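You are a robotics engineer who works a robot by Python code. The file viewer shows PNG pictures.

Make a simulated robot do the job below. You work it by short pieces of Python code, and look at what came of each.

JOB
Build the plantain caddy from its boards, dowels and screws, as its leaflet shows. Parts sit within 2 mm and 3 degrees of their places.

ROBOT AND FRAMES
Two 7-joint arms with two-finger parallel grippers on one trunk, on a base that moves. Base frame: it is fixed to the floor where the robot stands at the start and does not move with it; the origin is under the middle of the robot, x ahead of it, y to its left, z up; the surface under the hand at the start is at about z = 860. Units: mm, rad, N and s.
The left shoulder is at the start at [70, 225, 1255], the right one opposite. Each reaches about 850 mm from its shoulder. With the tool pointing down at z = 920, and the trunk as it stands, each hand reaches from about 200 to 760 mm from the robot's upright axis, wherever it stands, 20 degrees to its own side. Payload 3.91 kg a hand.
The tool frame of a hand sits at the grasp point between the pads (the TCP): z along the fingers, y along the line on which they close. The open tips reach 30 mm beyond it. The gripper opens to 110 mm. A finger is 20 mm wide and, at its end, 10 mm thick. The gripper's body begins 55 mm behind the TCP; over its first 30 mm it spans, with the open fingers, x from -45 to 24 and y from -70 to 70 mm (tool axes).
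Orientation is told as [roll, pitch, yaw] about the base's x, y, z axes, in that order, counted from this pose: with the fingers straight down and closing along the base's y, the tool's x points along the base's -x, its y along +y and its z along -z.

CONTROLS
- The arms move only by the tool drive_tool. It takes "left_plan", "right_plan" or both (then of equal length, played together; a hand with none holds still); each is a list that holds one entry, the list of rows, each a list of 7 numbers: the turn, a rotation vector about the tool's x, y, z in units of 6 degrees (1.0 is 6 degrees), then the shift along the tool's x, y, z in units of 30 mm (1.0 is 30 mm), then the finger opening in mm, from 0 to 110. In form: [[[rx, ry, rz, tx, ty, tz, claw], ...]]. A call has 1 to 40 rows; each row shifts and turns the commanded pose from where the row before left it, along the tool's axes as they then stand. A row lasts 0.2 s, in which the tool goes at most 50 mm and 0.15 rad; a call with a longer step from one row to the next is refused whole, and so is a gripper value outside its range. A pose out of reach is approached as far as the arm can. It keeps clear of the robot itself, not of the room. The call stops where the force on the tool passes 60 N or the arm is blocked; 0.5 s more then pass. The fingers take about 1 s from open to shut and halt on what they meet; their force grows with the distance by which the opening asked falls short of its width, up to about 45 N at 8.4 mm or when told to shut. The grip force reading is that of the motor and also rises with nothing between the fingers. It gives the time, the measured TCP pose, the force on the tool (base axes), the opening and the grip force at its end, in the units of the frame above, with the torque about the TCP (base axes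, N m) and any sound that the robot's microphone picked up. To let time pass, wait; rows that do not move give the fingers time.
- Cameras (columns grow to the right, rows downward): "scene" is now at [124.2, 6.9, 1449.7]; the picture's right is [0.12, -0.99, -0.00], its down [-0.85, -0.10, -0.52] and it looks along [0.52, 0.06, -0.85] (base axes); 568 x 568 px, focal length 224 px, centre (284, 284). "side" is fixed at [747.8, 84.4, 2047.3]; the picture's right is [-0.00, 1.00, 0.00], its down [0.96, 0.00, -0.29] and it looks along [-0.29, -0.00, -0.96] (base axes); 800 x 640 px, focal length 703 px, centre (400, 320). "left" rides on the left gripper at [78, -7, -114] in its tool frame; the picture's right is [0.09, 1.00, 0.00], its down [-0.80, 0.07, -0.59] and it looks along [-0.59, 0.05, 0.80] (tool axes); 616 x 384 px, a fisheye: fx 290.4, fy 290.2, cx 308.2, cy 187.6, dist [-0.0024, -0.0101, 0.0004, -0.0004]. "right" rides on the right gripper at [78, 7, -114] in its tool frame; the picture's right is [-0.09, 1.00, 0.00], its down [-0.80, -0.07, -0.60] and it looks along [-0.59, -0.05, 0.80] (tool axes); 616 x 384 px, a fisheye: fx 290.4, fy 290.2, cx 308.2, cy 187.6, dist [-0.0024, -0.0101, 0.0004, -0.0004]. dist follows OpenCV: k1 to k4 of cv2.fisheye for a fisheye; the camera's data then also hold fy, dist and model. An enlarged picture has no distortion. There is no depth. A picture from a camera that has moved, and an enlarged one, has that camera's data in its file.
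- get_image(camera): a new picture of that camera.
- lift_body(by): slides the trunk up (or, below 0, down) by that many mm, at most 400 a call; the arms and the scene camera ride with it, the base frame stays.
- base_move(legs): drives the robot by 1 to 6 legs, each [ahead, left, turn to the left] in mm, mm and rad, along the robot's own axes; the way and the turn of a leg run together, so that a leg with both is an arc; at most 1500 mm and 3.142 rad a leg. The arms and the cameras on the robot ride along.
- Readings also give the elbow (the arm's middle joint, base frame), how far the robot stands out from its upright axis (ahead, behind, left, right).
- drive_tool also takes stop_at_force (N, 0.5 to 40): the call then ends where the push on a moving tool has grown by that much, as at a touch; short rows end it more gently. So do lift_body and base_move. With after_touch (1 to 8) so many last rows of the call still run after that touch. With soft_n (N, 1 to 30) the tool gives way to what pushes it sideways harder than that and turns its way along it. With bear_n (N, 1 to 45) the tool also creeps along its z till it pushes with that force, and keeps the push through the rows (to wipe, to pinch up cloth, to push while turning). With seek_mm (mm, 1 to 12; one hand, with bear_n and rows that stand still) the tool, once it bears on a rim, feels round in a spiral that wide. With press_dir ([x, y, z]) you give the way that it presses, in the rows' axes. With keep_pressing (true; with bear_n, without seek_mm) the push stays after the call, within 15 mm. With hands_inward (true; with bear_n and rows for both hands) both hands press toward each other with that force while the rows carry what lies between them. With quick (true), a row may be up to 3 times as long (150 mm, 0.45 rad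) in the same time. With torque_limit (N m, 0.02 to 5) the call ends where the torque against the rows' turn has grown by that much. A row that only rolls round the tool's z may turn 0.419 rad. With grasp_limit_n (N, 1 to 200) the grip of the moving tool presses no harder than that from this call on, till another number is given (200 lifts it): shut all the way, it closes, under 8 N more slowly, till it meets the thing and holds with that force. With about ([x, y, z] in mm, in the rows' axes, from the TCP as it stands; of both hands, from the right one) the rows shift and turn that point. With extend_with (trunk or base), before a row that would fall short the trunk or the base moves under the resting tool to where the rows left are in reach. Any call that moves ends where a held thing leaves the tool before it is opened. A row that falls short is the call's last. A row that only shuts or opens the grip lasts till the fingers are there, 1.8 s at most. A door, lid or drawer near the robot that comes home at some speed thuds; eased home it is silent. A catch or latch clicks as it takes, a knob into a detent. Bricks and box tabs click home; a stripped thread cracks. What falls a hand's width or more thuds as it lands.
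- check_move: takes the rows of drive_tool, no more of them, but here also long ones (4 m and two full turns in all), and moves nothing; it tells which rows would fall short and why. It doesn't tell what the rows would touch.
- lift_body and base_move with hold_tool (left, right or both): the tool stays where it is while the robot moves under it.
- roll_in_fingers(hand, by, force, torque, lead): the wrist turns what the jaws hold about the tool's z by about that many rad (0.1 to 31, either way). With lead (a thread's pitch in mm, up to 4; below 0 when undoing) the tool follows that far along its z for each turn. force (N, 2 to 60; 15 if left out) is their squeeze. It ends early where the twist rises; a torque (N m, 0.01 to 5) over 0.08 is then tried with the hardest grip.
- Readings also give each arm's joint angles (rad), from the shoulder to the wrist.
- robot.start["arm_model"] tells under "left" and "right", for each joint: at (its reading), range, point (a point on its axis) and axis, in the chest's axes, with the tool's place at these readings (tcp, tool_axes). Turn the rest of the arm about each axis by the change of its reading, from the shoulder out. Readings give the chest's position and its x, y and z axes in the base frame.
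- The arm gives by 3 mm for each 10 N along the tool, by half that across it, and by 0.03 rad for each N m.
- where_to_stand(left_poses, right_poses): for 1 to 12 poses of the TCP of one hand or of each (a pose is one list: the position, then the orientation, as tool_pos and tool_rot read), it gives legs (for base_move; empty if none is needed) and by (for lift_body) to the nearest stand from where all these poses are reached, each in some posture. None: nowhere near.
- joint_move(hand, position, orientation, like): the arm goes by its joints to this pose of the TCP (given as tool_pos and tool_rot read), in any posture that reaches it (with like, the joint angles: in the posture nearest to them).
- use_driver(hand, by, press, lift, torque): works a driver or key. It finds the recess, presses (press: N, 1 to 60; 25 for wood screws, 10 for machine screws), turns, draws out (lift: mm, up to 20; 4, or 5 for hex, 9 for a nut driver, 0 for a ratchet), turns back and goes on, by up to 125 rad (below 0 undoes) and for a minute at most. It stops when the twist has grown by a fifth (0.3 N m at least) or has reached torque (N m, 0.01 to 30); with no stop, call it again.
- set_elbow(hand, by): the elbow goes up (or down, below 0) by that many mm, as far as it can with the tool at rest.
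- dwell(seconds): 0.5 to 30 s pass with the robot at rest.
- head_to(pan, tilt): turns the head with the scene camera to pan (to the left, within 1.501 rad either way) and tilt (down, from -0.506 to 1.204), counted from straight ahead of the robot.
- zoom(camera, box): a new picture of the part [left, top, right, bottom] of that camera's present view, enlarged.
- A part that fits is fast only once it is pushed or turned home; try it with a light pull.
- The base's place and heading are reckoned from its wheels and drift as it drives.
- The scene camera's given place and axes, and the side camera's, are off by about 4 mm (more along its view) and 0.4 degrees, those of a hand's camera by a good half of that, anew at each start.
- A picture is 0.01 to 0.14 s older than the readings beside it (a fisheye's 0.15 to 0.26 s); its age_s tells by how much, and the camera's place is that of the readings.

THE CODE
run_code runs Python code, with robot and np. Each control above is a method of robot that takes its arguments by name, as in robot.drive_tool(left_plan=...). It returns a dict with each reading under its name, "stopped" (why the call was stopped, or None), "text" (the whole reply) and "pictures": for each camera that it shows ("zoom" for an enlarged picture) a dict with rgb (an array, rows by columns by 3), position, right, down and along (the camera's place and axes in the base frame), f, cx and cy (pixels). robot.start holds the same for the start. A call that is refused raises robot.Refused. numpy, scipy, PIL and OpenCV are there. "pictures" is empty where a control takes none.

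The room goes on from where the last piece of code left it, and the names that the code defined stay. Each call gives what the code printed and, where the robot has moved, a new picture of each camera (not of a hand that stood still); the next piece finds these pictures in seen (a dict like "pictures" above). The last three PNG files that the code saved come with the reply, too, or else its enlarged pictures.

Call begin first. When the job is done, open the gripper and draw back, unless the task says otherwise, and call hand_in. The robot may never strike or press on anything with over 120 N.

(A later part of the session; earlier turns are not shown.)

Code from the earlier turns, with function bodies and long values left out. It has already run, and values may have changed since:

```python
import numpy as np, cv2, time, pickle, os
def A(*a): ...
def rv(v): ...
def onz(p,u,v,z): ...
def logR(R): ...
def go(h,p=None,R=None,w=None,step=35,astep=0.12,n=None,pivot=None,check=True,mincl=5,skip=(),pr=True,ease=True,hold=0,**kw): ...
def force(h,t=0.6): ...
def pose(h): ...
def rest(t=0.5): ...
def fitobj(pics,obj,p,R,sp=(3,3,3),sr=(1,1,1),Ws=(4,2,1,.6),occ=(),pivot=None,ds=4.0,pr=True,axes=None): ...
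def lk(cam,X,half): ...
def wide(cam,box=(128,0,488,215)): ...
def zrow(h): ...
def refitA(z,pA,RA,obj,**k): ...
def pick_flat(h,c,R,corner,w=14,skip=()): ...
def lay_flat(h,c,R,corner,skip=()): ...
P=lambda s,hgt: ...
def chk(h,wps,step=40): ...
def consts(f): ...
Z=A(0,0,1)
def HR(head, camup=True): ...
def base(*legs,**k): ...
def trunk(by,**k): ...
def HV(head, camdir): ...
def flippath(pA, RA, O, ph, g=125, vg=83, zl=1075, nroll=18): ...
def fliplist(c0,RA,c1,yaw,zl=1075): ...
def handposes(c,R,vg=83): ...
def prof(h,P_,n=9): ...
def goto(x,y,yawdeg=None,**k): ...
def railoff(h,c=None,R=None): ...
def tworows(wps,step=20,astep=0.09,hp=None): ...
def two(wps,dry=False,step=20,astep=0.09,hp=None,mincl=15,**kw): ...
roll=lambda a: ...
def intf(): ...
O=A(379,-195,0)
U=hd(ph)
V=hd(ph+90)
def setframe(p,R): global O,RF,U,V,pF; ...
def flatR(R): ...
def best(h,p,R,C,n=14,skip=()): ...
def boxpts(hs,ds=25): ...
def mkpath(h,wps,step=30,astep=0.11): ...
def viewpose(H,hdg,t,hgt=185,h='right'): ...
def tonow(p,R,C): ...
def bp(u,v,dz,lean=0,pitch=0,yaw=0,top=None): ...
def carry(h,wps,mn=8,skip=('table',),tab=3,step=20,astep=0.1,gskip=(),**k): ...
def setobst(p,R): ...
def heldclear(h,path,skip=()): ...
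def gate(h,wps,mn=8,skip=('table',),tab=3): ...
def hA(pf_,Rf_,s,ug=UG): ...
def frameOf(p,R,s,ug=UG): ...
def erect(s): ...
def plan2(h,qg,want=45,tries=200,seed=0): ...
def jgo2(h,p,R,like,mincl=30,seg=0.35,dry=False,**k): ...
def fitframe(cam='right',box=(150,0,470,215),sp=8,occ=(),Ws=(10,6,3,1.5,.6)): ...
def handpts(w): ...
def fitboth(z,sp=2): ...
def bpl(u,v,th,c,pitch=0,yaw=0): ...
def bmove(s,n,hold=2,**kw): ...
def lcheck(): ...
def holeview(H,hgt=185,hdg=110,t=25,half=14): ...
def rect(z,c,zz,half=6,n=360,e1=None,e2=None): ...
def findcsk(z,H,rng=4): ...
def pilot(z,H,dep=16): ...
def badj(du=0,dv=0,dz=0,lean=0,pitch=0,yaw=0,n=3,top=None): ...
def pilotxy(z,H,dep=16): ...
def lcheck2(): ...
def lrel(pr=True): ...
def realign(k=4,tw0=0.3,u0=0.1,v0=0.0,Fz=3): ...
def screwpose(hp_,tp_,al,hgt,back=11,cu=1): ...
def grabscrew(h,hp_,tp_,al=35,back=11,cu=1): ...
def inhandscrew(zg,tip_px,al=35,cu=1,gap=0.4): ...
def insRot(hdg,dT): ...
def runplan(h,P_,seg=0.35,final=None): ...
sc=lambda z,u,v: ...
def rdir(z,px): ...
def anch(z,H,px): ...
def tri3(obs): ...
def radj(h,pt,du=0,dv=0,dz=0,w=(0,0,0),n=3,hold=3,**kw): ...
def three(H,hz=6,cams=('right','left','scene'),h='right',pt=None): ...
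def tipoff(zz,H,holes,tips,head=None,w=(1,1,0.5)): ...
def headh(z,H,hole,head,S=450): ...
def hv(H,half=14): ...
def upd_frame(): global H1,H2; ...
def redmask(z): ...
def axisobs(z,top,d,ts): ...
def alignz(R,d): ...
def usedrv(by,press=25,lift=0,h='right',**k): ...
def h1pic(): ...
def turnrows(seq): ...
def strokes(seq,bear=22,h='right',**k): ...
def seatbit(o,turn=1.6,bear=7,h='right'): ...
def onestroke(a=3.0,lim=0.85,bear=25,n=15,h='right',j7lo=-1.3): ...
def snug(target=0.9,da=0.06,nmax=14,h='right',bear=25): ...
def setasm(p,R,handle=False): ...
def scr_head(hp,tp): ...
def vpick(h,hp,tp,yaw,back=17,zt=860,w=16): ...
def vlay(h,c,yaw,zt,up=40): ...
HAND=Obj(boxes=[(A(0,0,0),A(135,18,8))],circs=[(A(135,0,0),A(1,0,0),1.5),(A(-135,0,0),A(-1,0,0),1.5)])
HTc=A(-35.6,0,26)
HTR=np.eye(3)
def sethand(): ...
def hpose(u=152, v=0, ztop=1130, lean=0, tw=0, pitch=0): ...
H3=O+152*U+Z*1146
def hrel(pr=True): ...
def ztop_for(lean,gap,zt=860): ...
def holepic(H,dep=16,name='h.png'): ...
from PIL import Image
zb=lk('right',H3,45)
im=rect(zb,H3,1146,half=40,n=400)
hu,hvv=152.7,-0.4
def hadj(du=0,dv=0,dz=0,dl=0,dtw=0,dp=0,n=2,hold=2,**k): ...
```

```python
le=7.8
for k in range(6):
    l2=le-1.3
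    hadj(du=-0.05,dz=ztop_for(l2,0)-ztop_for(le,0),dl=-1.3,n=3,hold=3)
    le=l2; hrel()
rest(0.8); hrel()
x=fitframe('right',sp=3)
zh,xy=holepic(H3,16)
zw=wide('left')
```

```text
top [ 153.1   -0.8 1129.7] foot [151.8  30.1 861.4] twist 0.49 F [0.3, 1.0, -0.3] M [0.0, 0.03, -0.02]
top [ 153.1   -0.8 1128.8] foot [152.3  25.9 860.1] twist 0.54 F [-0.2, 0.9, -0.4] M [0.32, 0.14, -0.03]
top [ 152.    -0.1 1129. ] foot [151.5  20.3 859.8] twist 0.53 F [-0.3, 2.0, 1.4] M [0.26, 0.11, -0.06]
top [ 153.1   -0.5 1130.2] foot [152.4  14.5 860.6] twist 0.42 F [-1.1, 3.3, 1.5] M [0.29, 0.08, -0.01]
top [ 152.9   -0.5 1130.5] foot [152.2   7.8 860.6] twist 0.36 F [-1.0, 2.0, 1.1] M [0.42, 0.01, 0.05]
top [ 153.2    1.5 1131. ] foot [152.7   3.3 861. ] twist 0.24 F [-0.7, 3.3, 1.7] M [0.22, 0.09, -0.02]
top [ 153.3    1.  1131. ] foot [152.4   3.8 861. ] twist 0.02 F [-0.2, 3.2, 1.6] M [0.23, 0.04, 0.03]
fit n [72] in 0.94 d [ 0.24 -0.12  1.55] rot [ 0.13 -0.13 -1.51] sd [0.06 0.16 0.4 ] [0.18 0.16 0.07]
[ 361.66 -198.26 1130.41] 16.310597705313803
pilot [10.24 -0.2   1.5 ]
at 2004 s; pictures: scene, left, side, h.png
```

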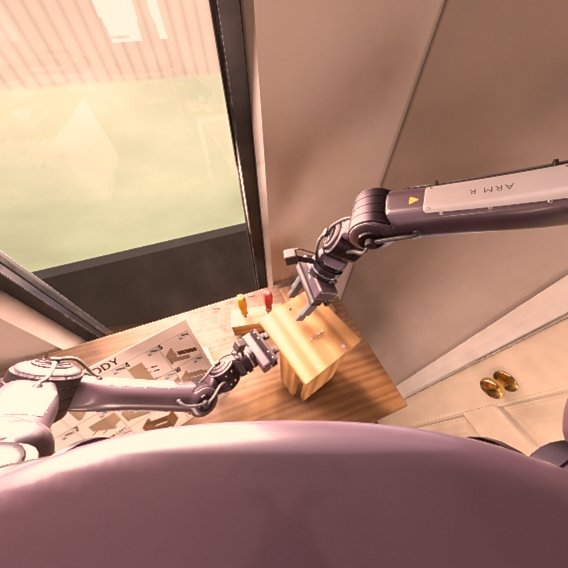

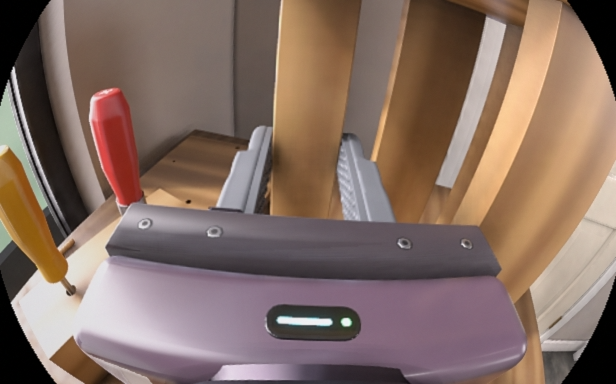

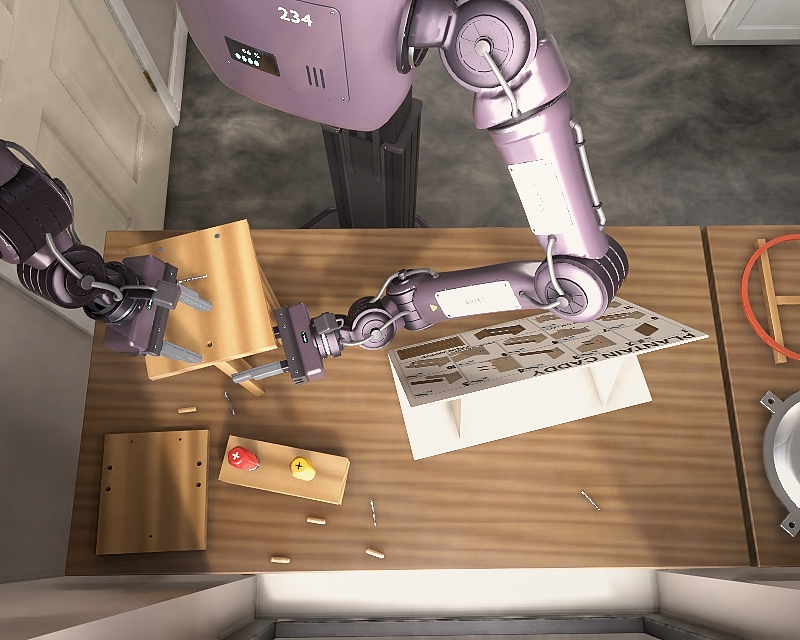

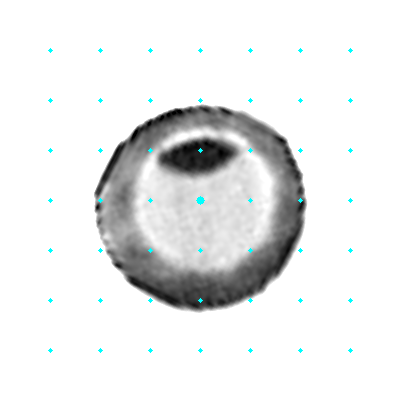

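```python
p,R=pose('left')
zw=wide('left')
res=fitobj([zw],HAND,p+R@HTc,R@HTR,sp=(2,2,2),sr=(5,5,5),Ws=(8,5,3,1.5,0.6),pivot=p+R@A(0,0,24))
print(type(res),len(res))
pH_,RH_=res[0],res[1]
print(R.T@(pH_-p), np.degrees(logR(R.T@RH_)))
zsd=lk('side',O+152*U+Z*930,90)
zsn=lk('scene',O+152*U+Z*960,130)
```

```text
fit n [60] in 0.78 d [ 1.2  -2.66 -0.45] rot [ 0.82 -0.19 -0.28] sd [0.14 0.46 0.08] [0.43 0.13 1.64]
<class 'tuple'> 2
[-36.04  -0.59  28.45] [-0.27 -0.73  0.44]
at 2004 s; pictures: 2401_zoom.png, 2402_zoom.png, 2404_zoom.png
```

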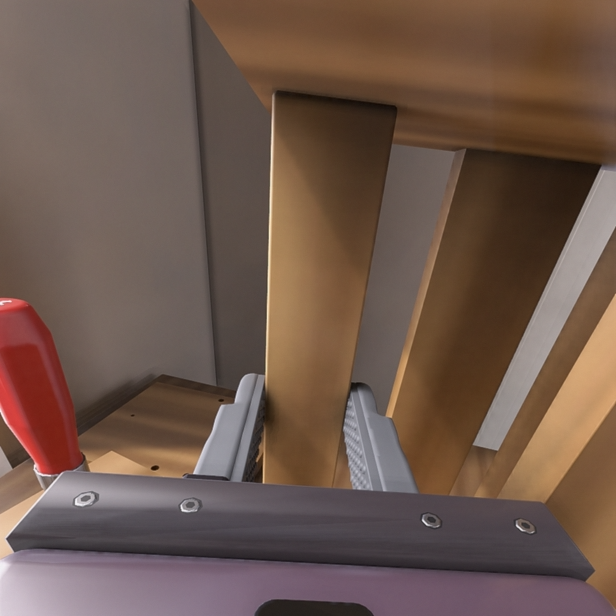

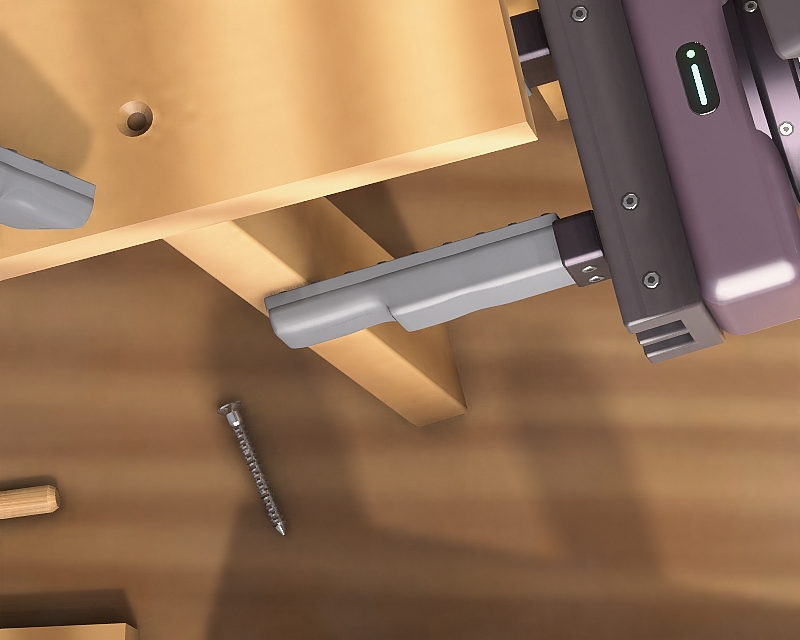

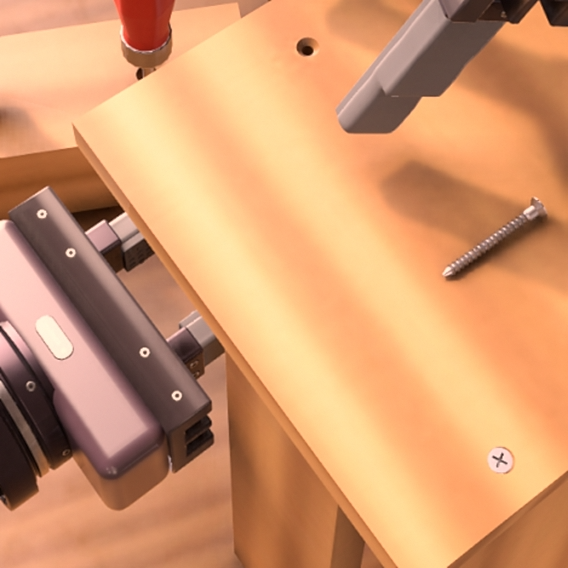

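```python
def handfit(z=None,pr=True):
    # in-hand pitch from the apparent top corners (distance of top edge), pivot at the pads
    z=z or wide('left'); p,R=pose('left')
    return z
a_=anch(zsd,H3+V*(-2.3),(135,118)); print(type(a_))
for px in [(422,428),(467,409)]:
    X=onz(a_ if isinstance(a_,dict) else zsd,*px,860); print(((X-O)@np.column_stack([U,V,Z])).round(1))
hadj(du=-1.6,dv=0.3,dz=1.5,n=3,hold=4)
hrel(); print(force('left',0.8))
zh,xy=holepic(H3,16)
```

```text
<class 'dict'>
[170.1   2.3 860. ]
[168.6  16.  860. ]
top [ 151.5    0.2 1130.6] foot [150.8   1.  860.6] twist 0.13 F [0.6, 0.1, -4.6] M [0.05, 0.05, 0.01]
(array([ 1.1, -0.6, -4.1]), array([ 0.09,  0.  , -0.03]))
pilot [12.05  0.95 -2.  ]
at 2006 s; pictures: scene, left, side, h.png
```

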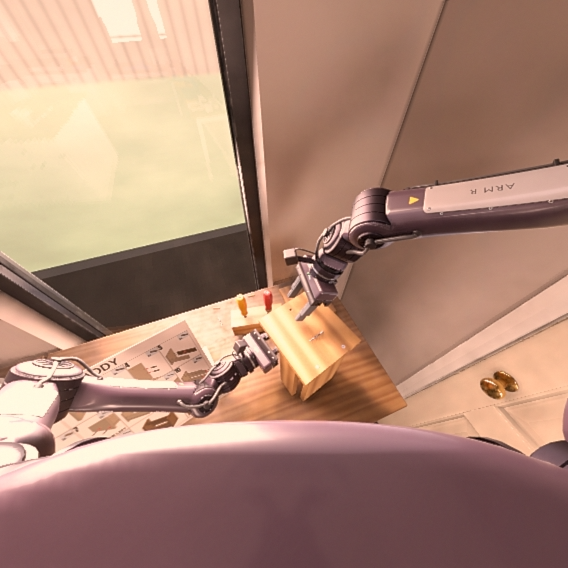

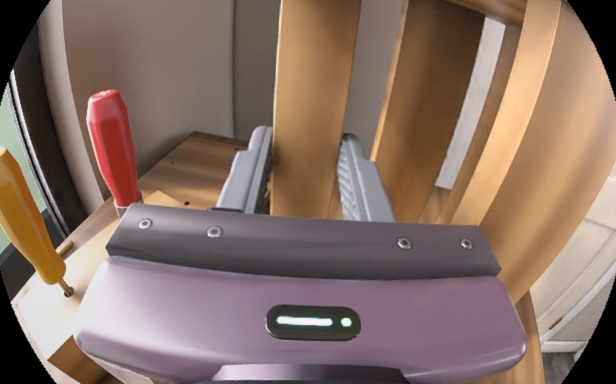

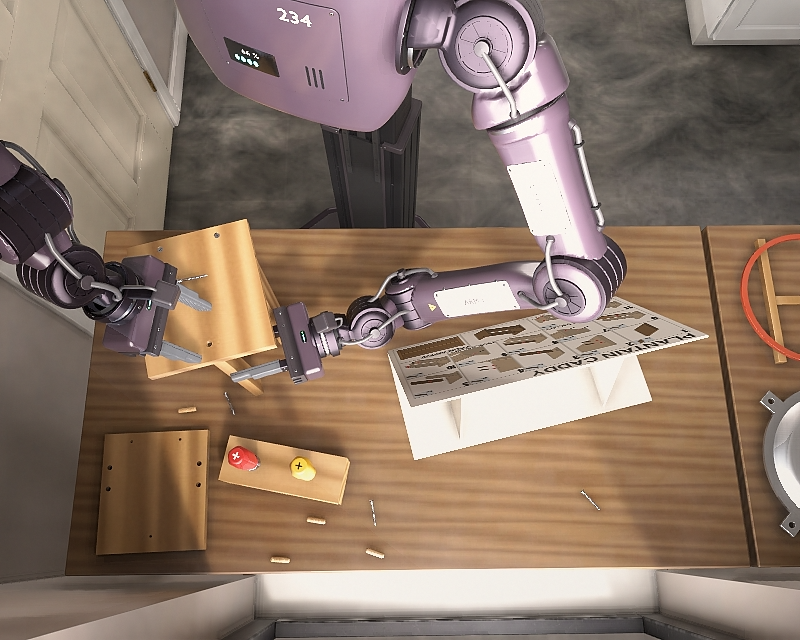

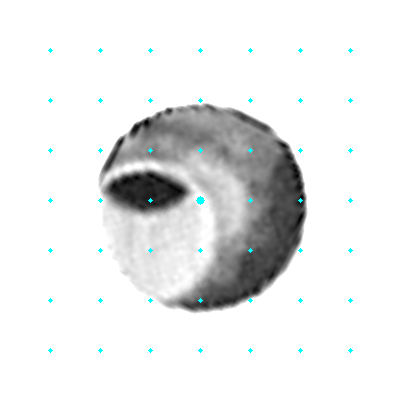

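```python
hadj(du=1.1,dv=0.7,dl=-2.0,n=4,hold=4)
hrel(); print(force('left',0.8))
zsd=lk('side',O+152*U+Z*930,90)
zh,xy=holepic(H3,16)
Image.fromarray(zsd['rgb']).save('s.png')
```

```text
top [ 152.2    0.3 1131.3] foot [152.5  -6.4 861.4] twist 0.13 F [-1.1, -0.8, -6.0] M [0.15, 0.01, 0.0]
(array([-0.6,  0.6, -6.7]), array([ 0.18,  0.03, -0.04]))
pilot [15.28 -1.25 -0.4 ]
at 2009 s; pictures: scene, left, side, h.png, s.png
```

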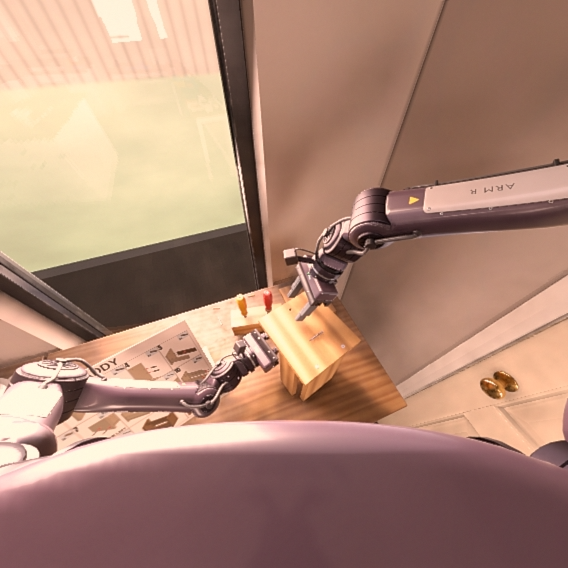

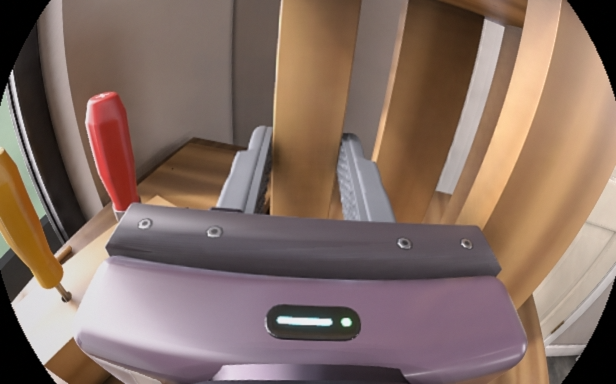

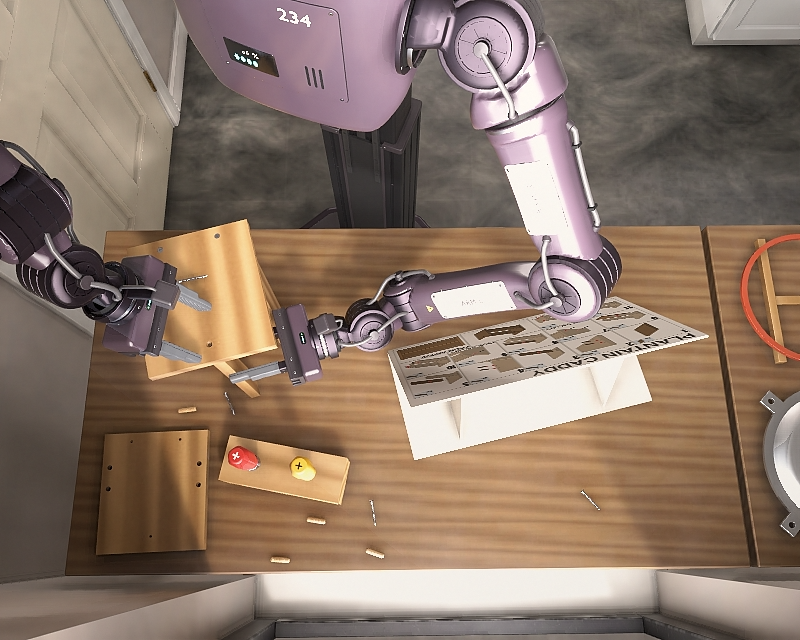

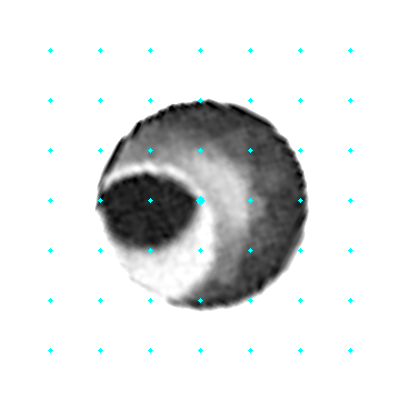

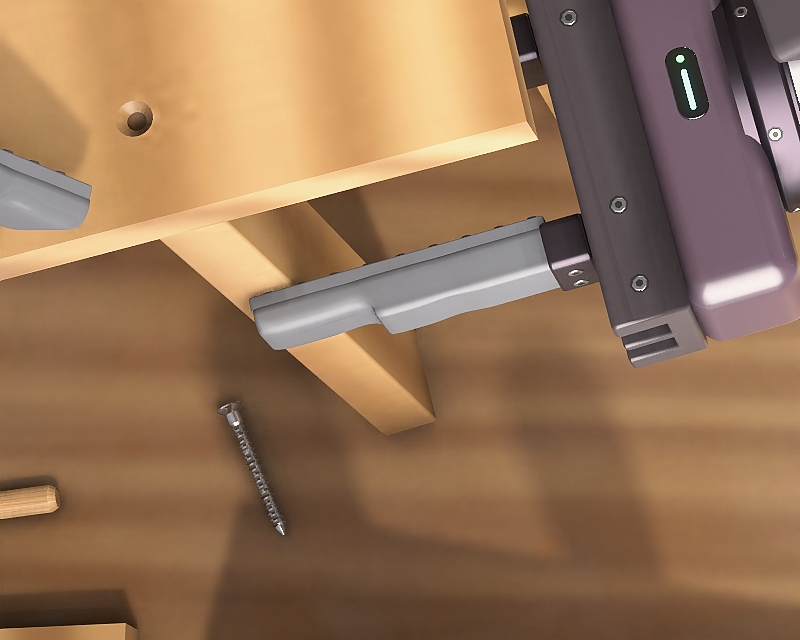

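```python
print((zh['position']-H3)@np.column_stack([U,V,Z]))
hadj(dz=-1.3,n=3,hold=4)
hrel(); print(force('left',0.8))
zh,xy=holepic(H3,16)
```

```text
[ -1.26  -0.68 184.61]
top [ 152.9   -0.6 1130.5] foot [152.6  -8.1 860.6] twist 0.25 F [1.0, 0.5, -3.6] M [0.32, 0.0, -0.01]
(array([ 0.3,  0.2, -2.8]), array([ 0.16, -0.05, -0.02]))
pilot [16.2 -1.3 -0.4]
at 2011 s; pictures: scene, left, side, h.png
```

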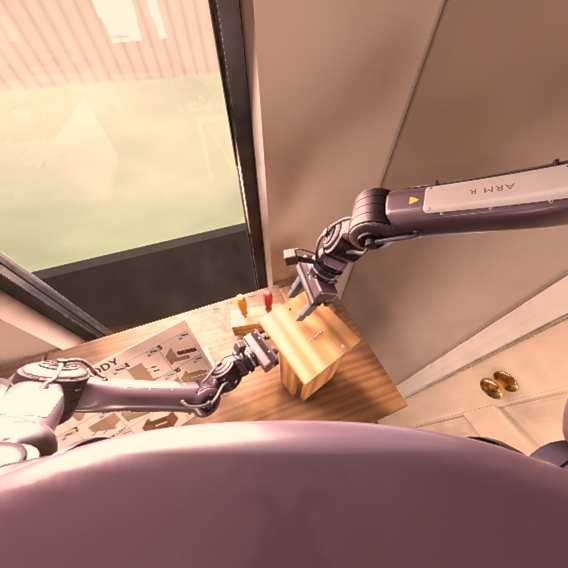

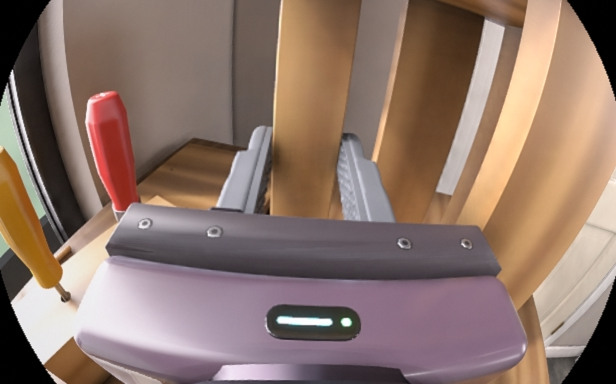

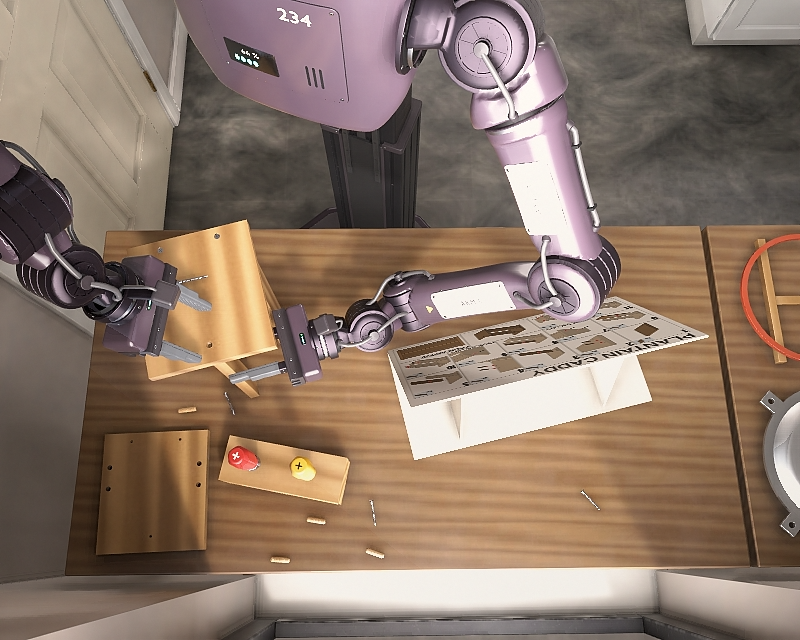

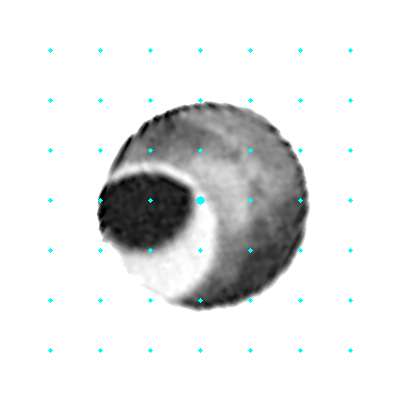

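```python
hadj(dl=-1.1,n=3,hold=3)
hrel()
hadj(dz=-0.8,n=2,hold=4)
hrel(); print(force('left',0.8))
zh,xy=holepic(H3,16,'h1.png')
hadj(du=1.1,dv=0.7,n=3,hold=4)
hrel(); print(force('left',0.8))
zh,xy=holepic(H3,16,'h2.png')
```

```text
top [ 153.    -0.6 1129.2] foot [152.5 -14.  859.5] twist 0.19 F [0.8, -0.6, -1.8] M [0.13, 0.07, 0.02]
top [ 153.    -0.6 1129.2] foot [152.4 -14.  859.5] twist 0.08 F [-0.4, 0.6, -0.2] M [0.15, 0.03, -0.04]
(array([-0.4, -0.6,  0.1]), array([ 0.14,  0.08, -0.01]))
pilot [23.46 -1.5  -0.2 ]
top [ 153.2   -0.8 1129.1] foot [152.6 -13.7 859.4] twist 0.19 F [-2.6, 1.0, -0.6] M [0.14, 0.01, -0.03]
(array([-3. ,  1. , -0.9]), array([ 0.15,  0.07, -0.04]))
pilot [19.5 -1.5 -0.2]
at 2017 s; pictures: scene, side, h1.png, h2.png
```

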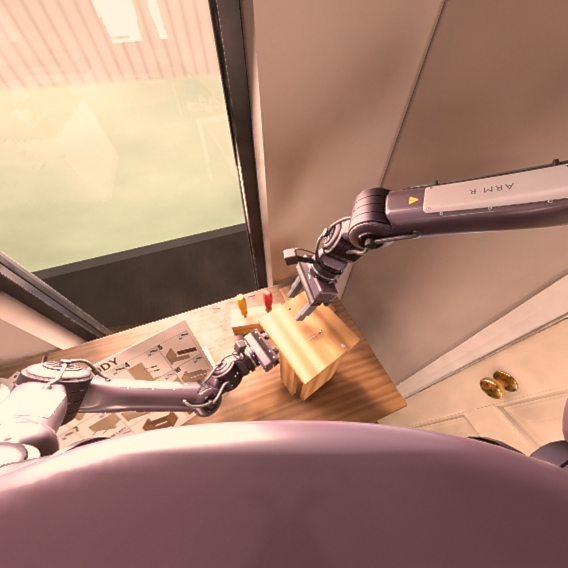

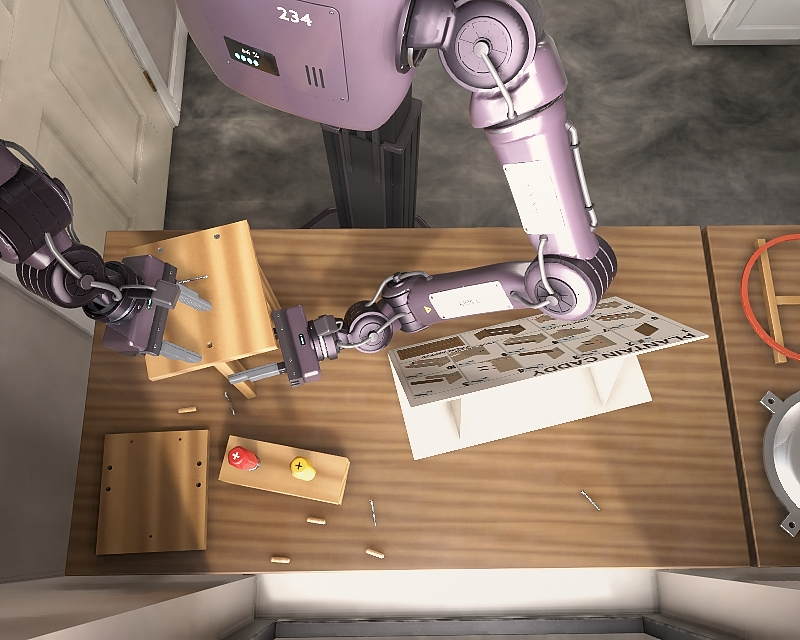

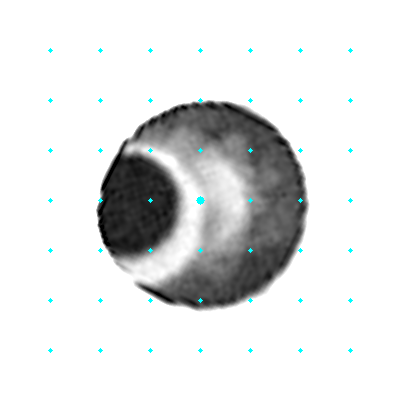

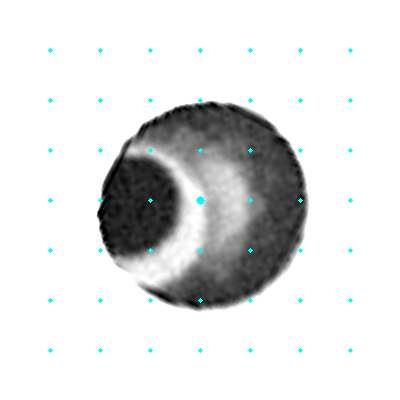

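```python
ims=[]
def holeim(H,dep=16):
    z=lk('right',H,14); o=pilot(z,H,dep); c=findcsk(z,H)
    c=c[0] if isinstance(c,tuple) else c
    im=[e for e in o if isinstance(e,np.ndarray) and e.ndim==3][0]
    return im,c
for k in range(3):
    hadj(du=0.6,dv=0.1,n=2,hold=4)
    hrel(); im,c=holeim(H3); ims.append(im); print('hole',((c-O)@np.column_stack([U,V,Z])).round(2))
Image.fromarray(np.hstack(ims)).save('h.png')
```

```text
top [ 153.3   -0.8 1129.1] foot [152.5 -13.9 859.5] twist 0.08 F [-3.3, -0.3, -0.3] M [0.13, 0.06, -0.1]
hole [ 153.49   -3.92 1146.  ]
top [ 154.1    1.1 1129.9] foot [153.1 -11.5 860.2] twist -0.09 F [-4.0, -0.3, -0.9] M [0.13, 0.07, -0.11]
hole [ 153.77   -4.04 1146.  ]
top [ 154.2    1.1 1129.9] foot [153.2 -11.5 860.2] twist -0.04 F [-3.6, -1.0, 0.3] M [0.14, 0.07, -0.09]
hole [ 153.88   -4.1  1146.  ]
at 2021 s; pictures: scene, side, h.png
```

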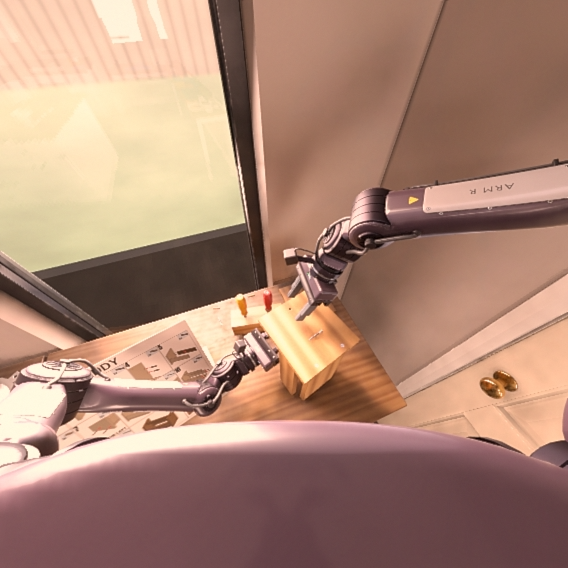

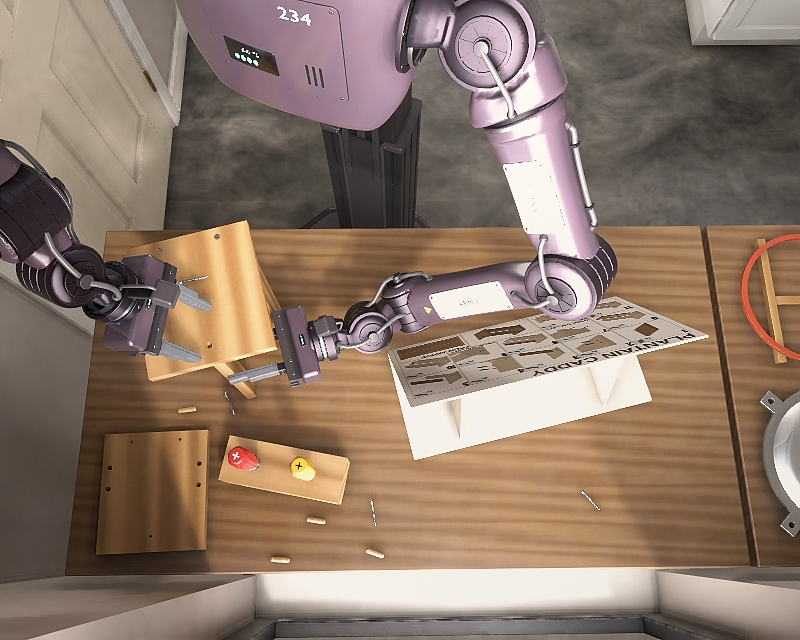

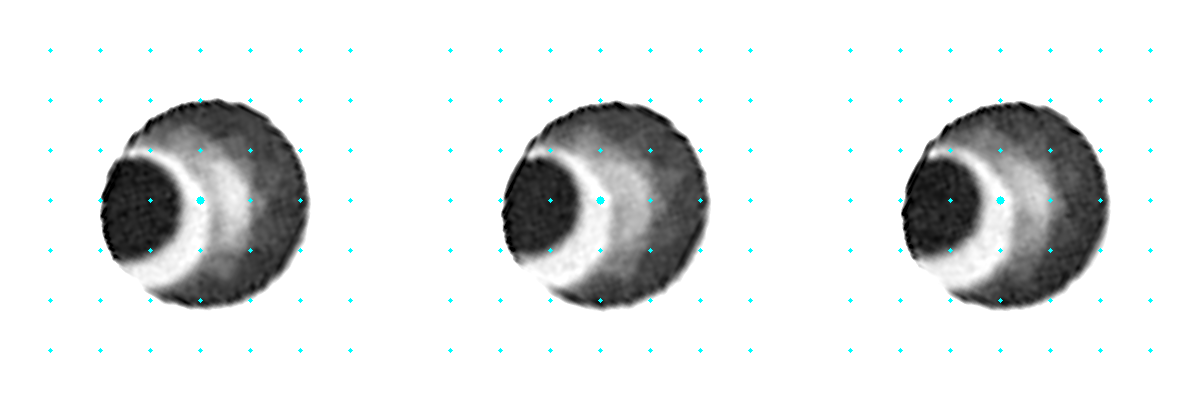

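```python
dR=rv(np.radians(A(0,-2.7,0))); piv=A(0,0,24)
HTR=dR@HTR; HTc=piv+dR@(HTc-piv); sethand(); hrel()
hadj(du=-1.3,n=2,hold=3); hrel()
hadj(dz=1.3,n=2,hold=3); hrel()
def swing(l0,l1,n=4):
    ls=np.linspace(l0,l1,n+1)
    for a,b in zip(ls[:-1],ls[1:]):
        hadj(dl=b-a,dz=-8*(abs(np.sin(np.radians(b)))-abs(np.sin(np.radians(a)))),n=4,hold=2); hrel()
swing(0,10,4)
hadj(dz=-1.6,n=2,hold=4); hrel(); print(force('left',0.8))
im,c=holeim(H3,18); print('hole',((c-O)@np.column_stack([U,V,Z])).round(2))
Image.fromarray(im).save('h.png')
```

```text
top [ 154.2   -3.6 1129.9] foot [153.2  -3.5 859.9] twist -0.04 F [-3.6, -1.0, 0.3] M [0.14, 0.07, -0.09]
top [ 154.3   -3.5 1129.9] foot [153.3  -3.6 859.9] twist -0.09 F [-2.4, -1.2, -0.2] M [0.12, 0.13, -0.1]
top [ 153.7   -4.2 1129.4] foot [153.5  -3.8 859.4] twist 0.02 F [-1.1, -1.6, -4.2] M [0.11, -0.01, -0.06]
top [ 152.5   -3.4 1131.2] foot [152.6   8.6 861.4] twist 0.53 F [-2.0, 0.7, -5.8] M [0.21, -0.07, -0.01]
top [ 154.1   -4.4 1128.9] foot [154.   18.3 859.8] twist 0.47 F [0.5, 0.8, -4.2] M [0.09, 0.02, -0.03]
top [ 153.8   -3.2 1129.9] foot [152.8  31.2 862.1] twist 0.31 F [1.3, 0.6, -3.7] M [0.18, 0.07, 0.02]
top [ 155.7   -2.4 1128.8] foot [155.2  42.7 862.6] twist 0.25 F [0.6, -0.2, -4.5] M [0.13, 0.03, 0.0]
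top [ 155.3   -2.4 1127.7] foot [154.8  41.6 861.4] twist 0.30 F [-0.4, 0.3, -0.7] M [0.01, -0.02, 0.0]
(array([ 0.6, -0.4, -0.7]), array([0.03, 0.03, 0.  ]))
hole [ 154.91   -2.61 1146.  ]
at 2031 s; pictures: scene, left, side, h.png
```

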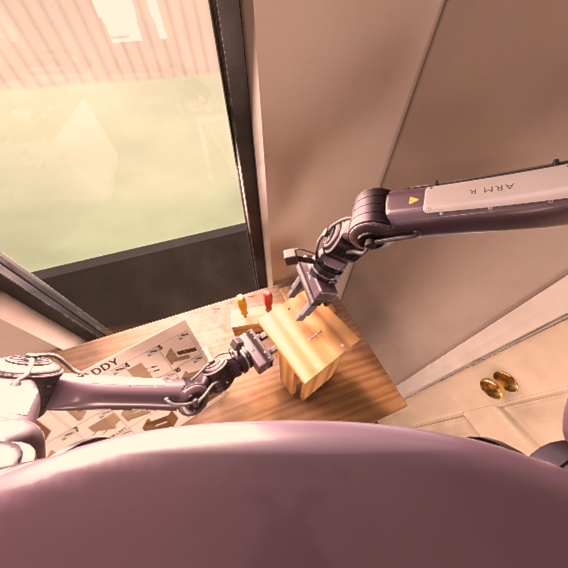

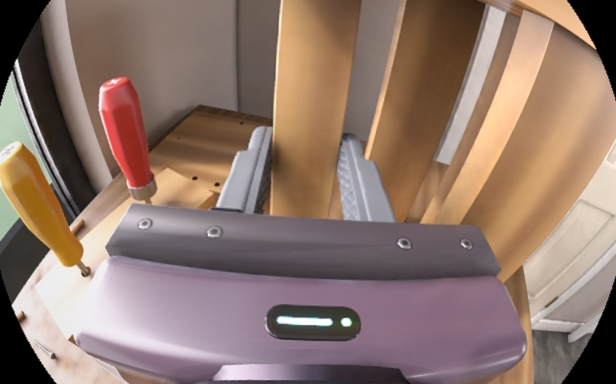

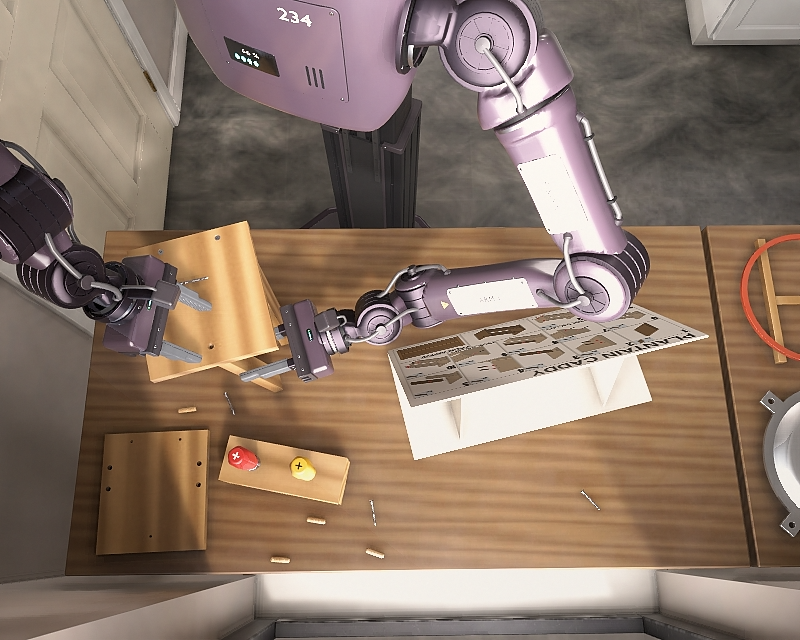

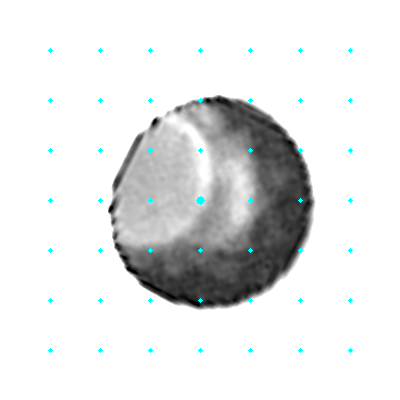

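```python
hadj(du=1.4,dv=-0.3,n=2,hold=4); hrel()
im,c=holeim(H3,18); print('hole',((c-O)@np.column_stack([U,V,Z])).round(2))
Image.fromarray(im).save('h.png')
```

```text
top [ 154.5   -3.3 1128.9] foot [154.   40.7 862.6] twist 0.30 F [-1.3, 0.0, -0.9] M [0.02, 0.0, 0.0]
hole [ 154.97   -2.62 1146.  ]
at 2032 s; pictures: scene, side, h.png
```

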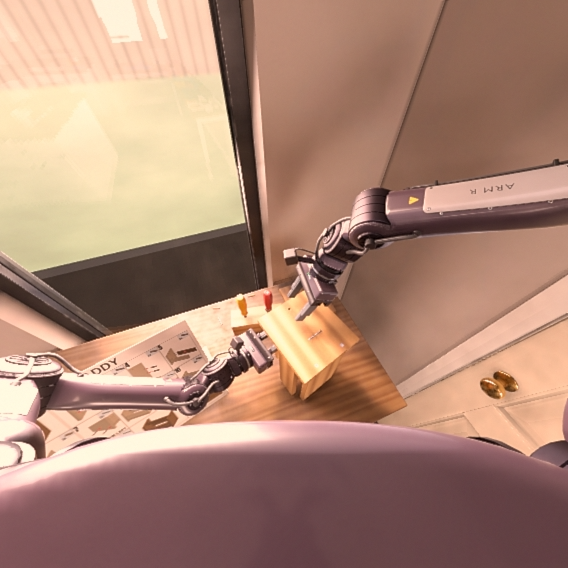

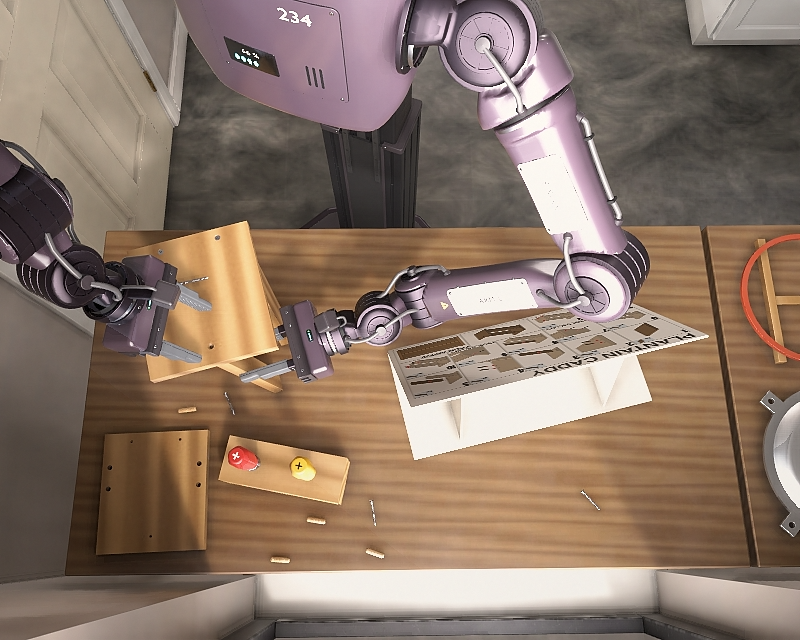

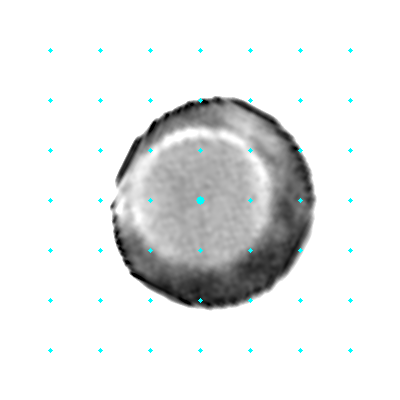

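```python
hadj(du=0.3,n=1,hold=3)
hadj(dz=1.5,n=2,hold=4); hrel()
ims=[holeim(H3,17)[0]]
swing(9.4,4.7,2); ims.append(holeim(H3,16.6)[0])
swing(4.7,0,2); ims.append(holeim(H3,16)[0])
Image.fromarray(np.hstack(ims)).save('h.png')
```

```text
top [ 155.5   -3.4 1129.2] foot [154.8  41.4 863. ] twist 0.25 F [-0.6, 0.1, -2.2] M [0.03, -0.02, 0.03]
top [ 155.1   -3.1 1130.3] foot [155.3  32.1 862.6] twist 0.07 F [-1.5, 0.6, -5.1] M [0.06, -0.01, -0.01]
top [ 156.4   -2.3 1129.8] foot [156.5  22.7 861. ] twist 0.36 F [-0.7, -0.6, -6.2] M [0.2, -0.01, -0.02]
top [ 157.    -3.2 1129.1] foot [156.9   9.4 859.4] twist 0.30 F [-0.9, 0.5, -4.6] M [0.14, 0.06, -0.03]
top [ 156.3   -3.8 1129.8] foot [156.3  -1.6 859.8] twist 0.07 F [-0.1, -0.3, -5.1] M [0.14, -0.05, -0.03]
at 2039 s; pictures: scene, left, side, h.png
```

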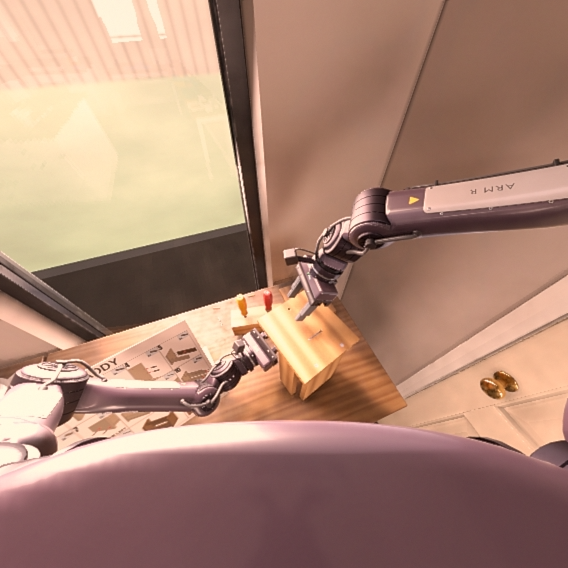

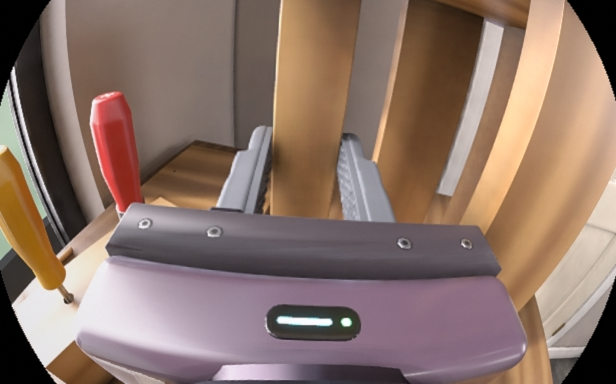

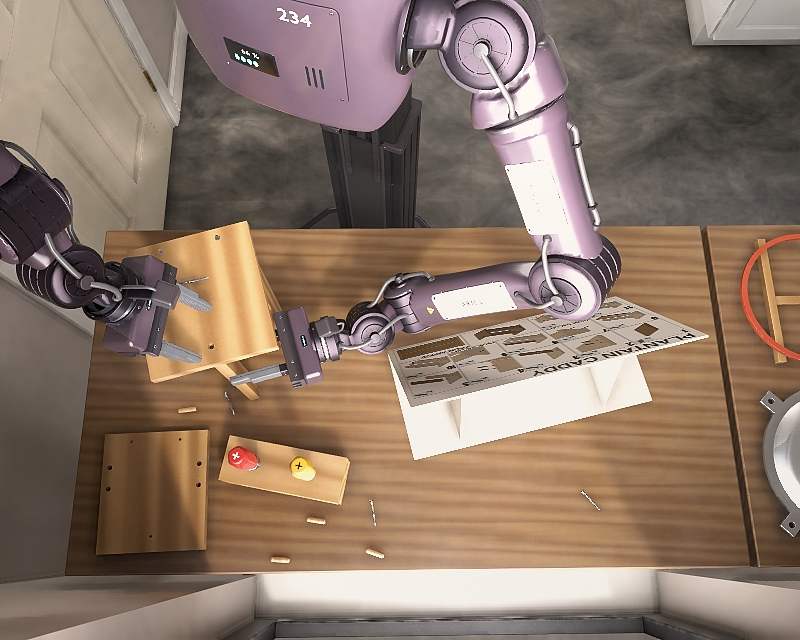

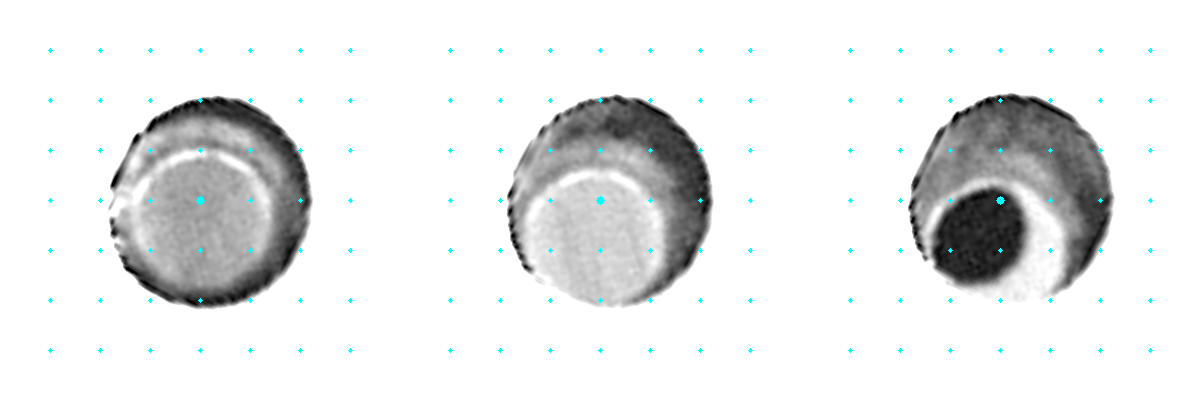

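```python
hadj(dl=-0.6,n=2,hold=3); hrel()
hadj(dz=-1.1,n=2,hold=4); hrel(); print(force('left',0.8))
im,c=holeim(H3,16); ims=[im]; print('hole',((c-O)@np.column_stack([U,V,Z])).round(2))
hadj(dv=0.9,dl=-0.15,n=2,hold=4); hrel()
im,c=holeim(H3,16); ims.append(im); print('hole',((c-O)@np.column_stack([U,V,Z])).round(2))
Image.fromarray(np.hstack(ims)).save('h.png')
```

```text
top [ 156.4   -3.9 1130.6] foot [156.3  -4.  860.6] twist 0.20 F [0.7, 1.2, -3.8] M [0.07, 0.06, 0.04]
top [ 156.1   -4.1 1130.6] foot [155.9  -4.  860.6] twist 0.14 F [0.5, 0.3, -2.8] M [0.06, 0.06, 0.02]
(array([ 0.8,  0.7, -3.1]), array([0.08, 0.06, 0.06]))
hole [ 155.47   -2.22 1146.  ]
top [ 155.9   -3.1 1130.6] foot [155.8  -4.9 860.6] twist 0.14 F [1.2, 0.2, -0.6] M [0.17, 0.07, 0.0]
hole [ 155.67   -1.83 1146.  ]
at 2044 s; pictures: scene, side, h.png
```

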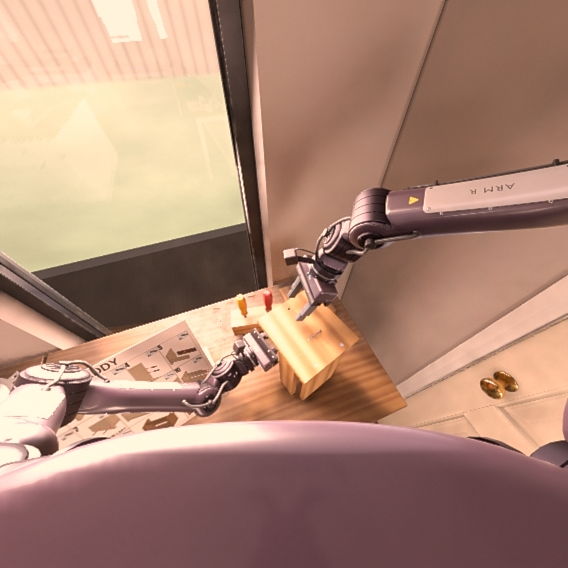

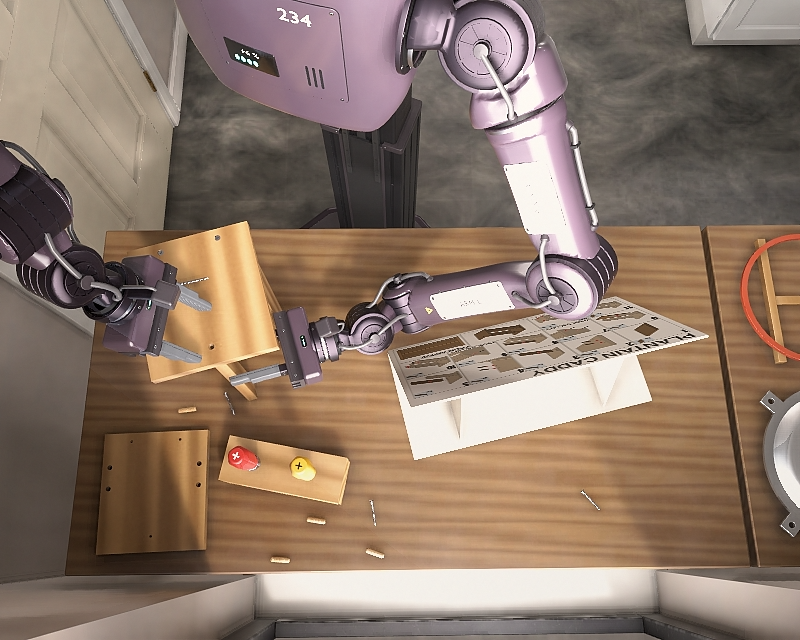

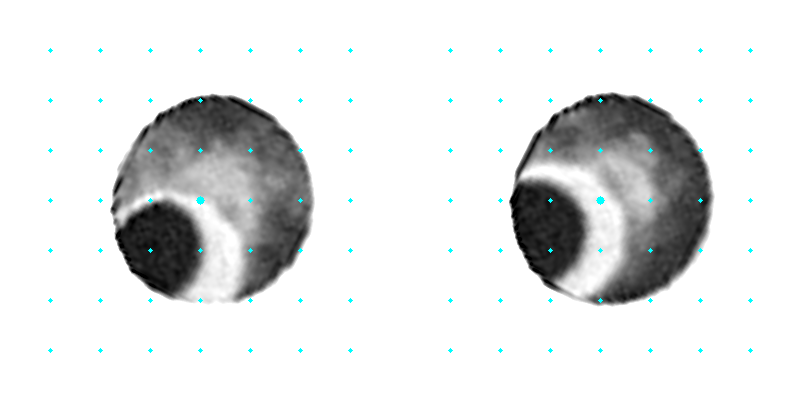

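```python
ims=[]
for k in range(2):
    hadj(du=0.7,dv=0.35,dz=-0.25,n=2,hold=4); hrel()
    im,c=holeim(H3,16); ims.append(im); print('hole',((c-O)@np.column_stack([U,V,Z])).round(2))
Image.fromarray(np.hstack(ims)).save('h.png')
```

```text
top [ 156.    -2.8 1130.5] foot [155.9  -4.9 860.5] twist 0.25 F [-0.9, 0.3, 0.3] M [-0.04, -0.01, -0.04]
hole [ 155.73   -1.66 1146.  ]
top [ 155.7   -1.2 1129.4] foot [155.3  -4.4 859.4] twist 0.14 F [-1.3, -1.0, -1.5] M [0.03, 0.11, -0.06]
hole [ 156.4   -0.3 1146. ]
at 2047 s; pictures: scene, side, h.png
```

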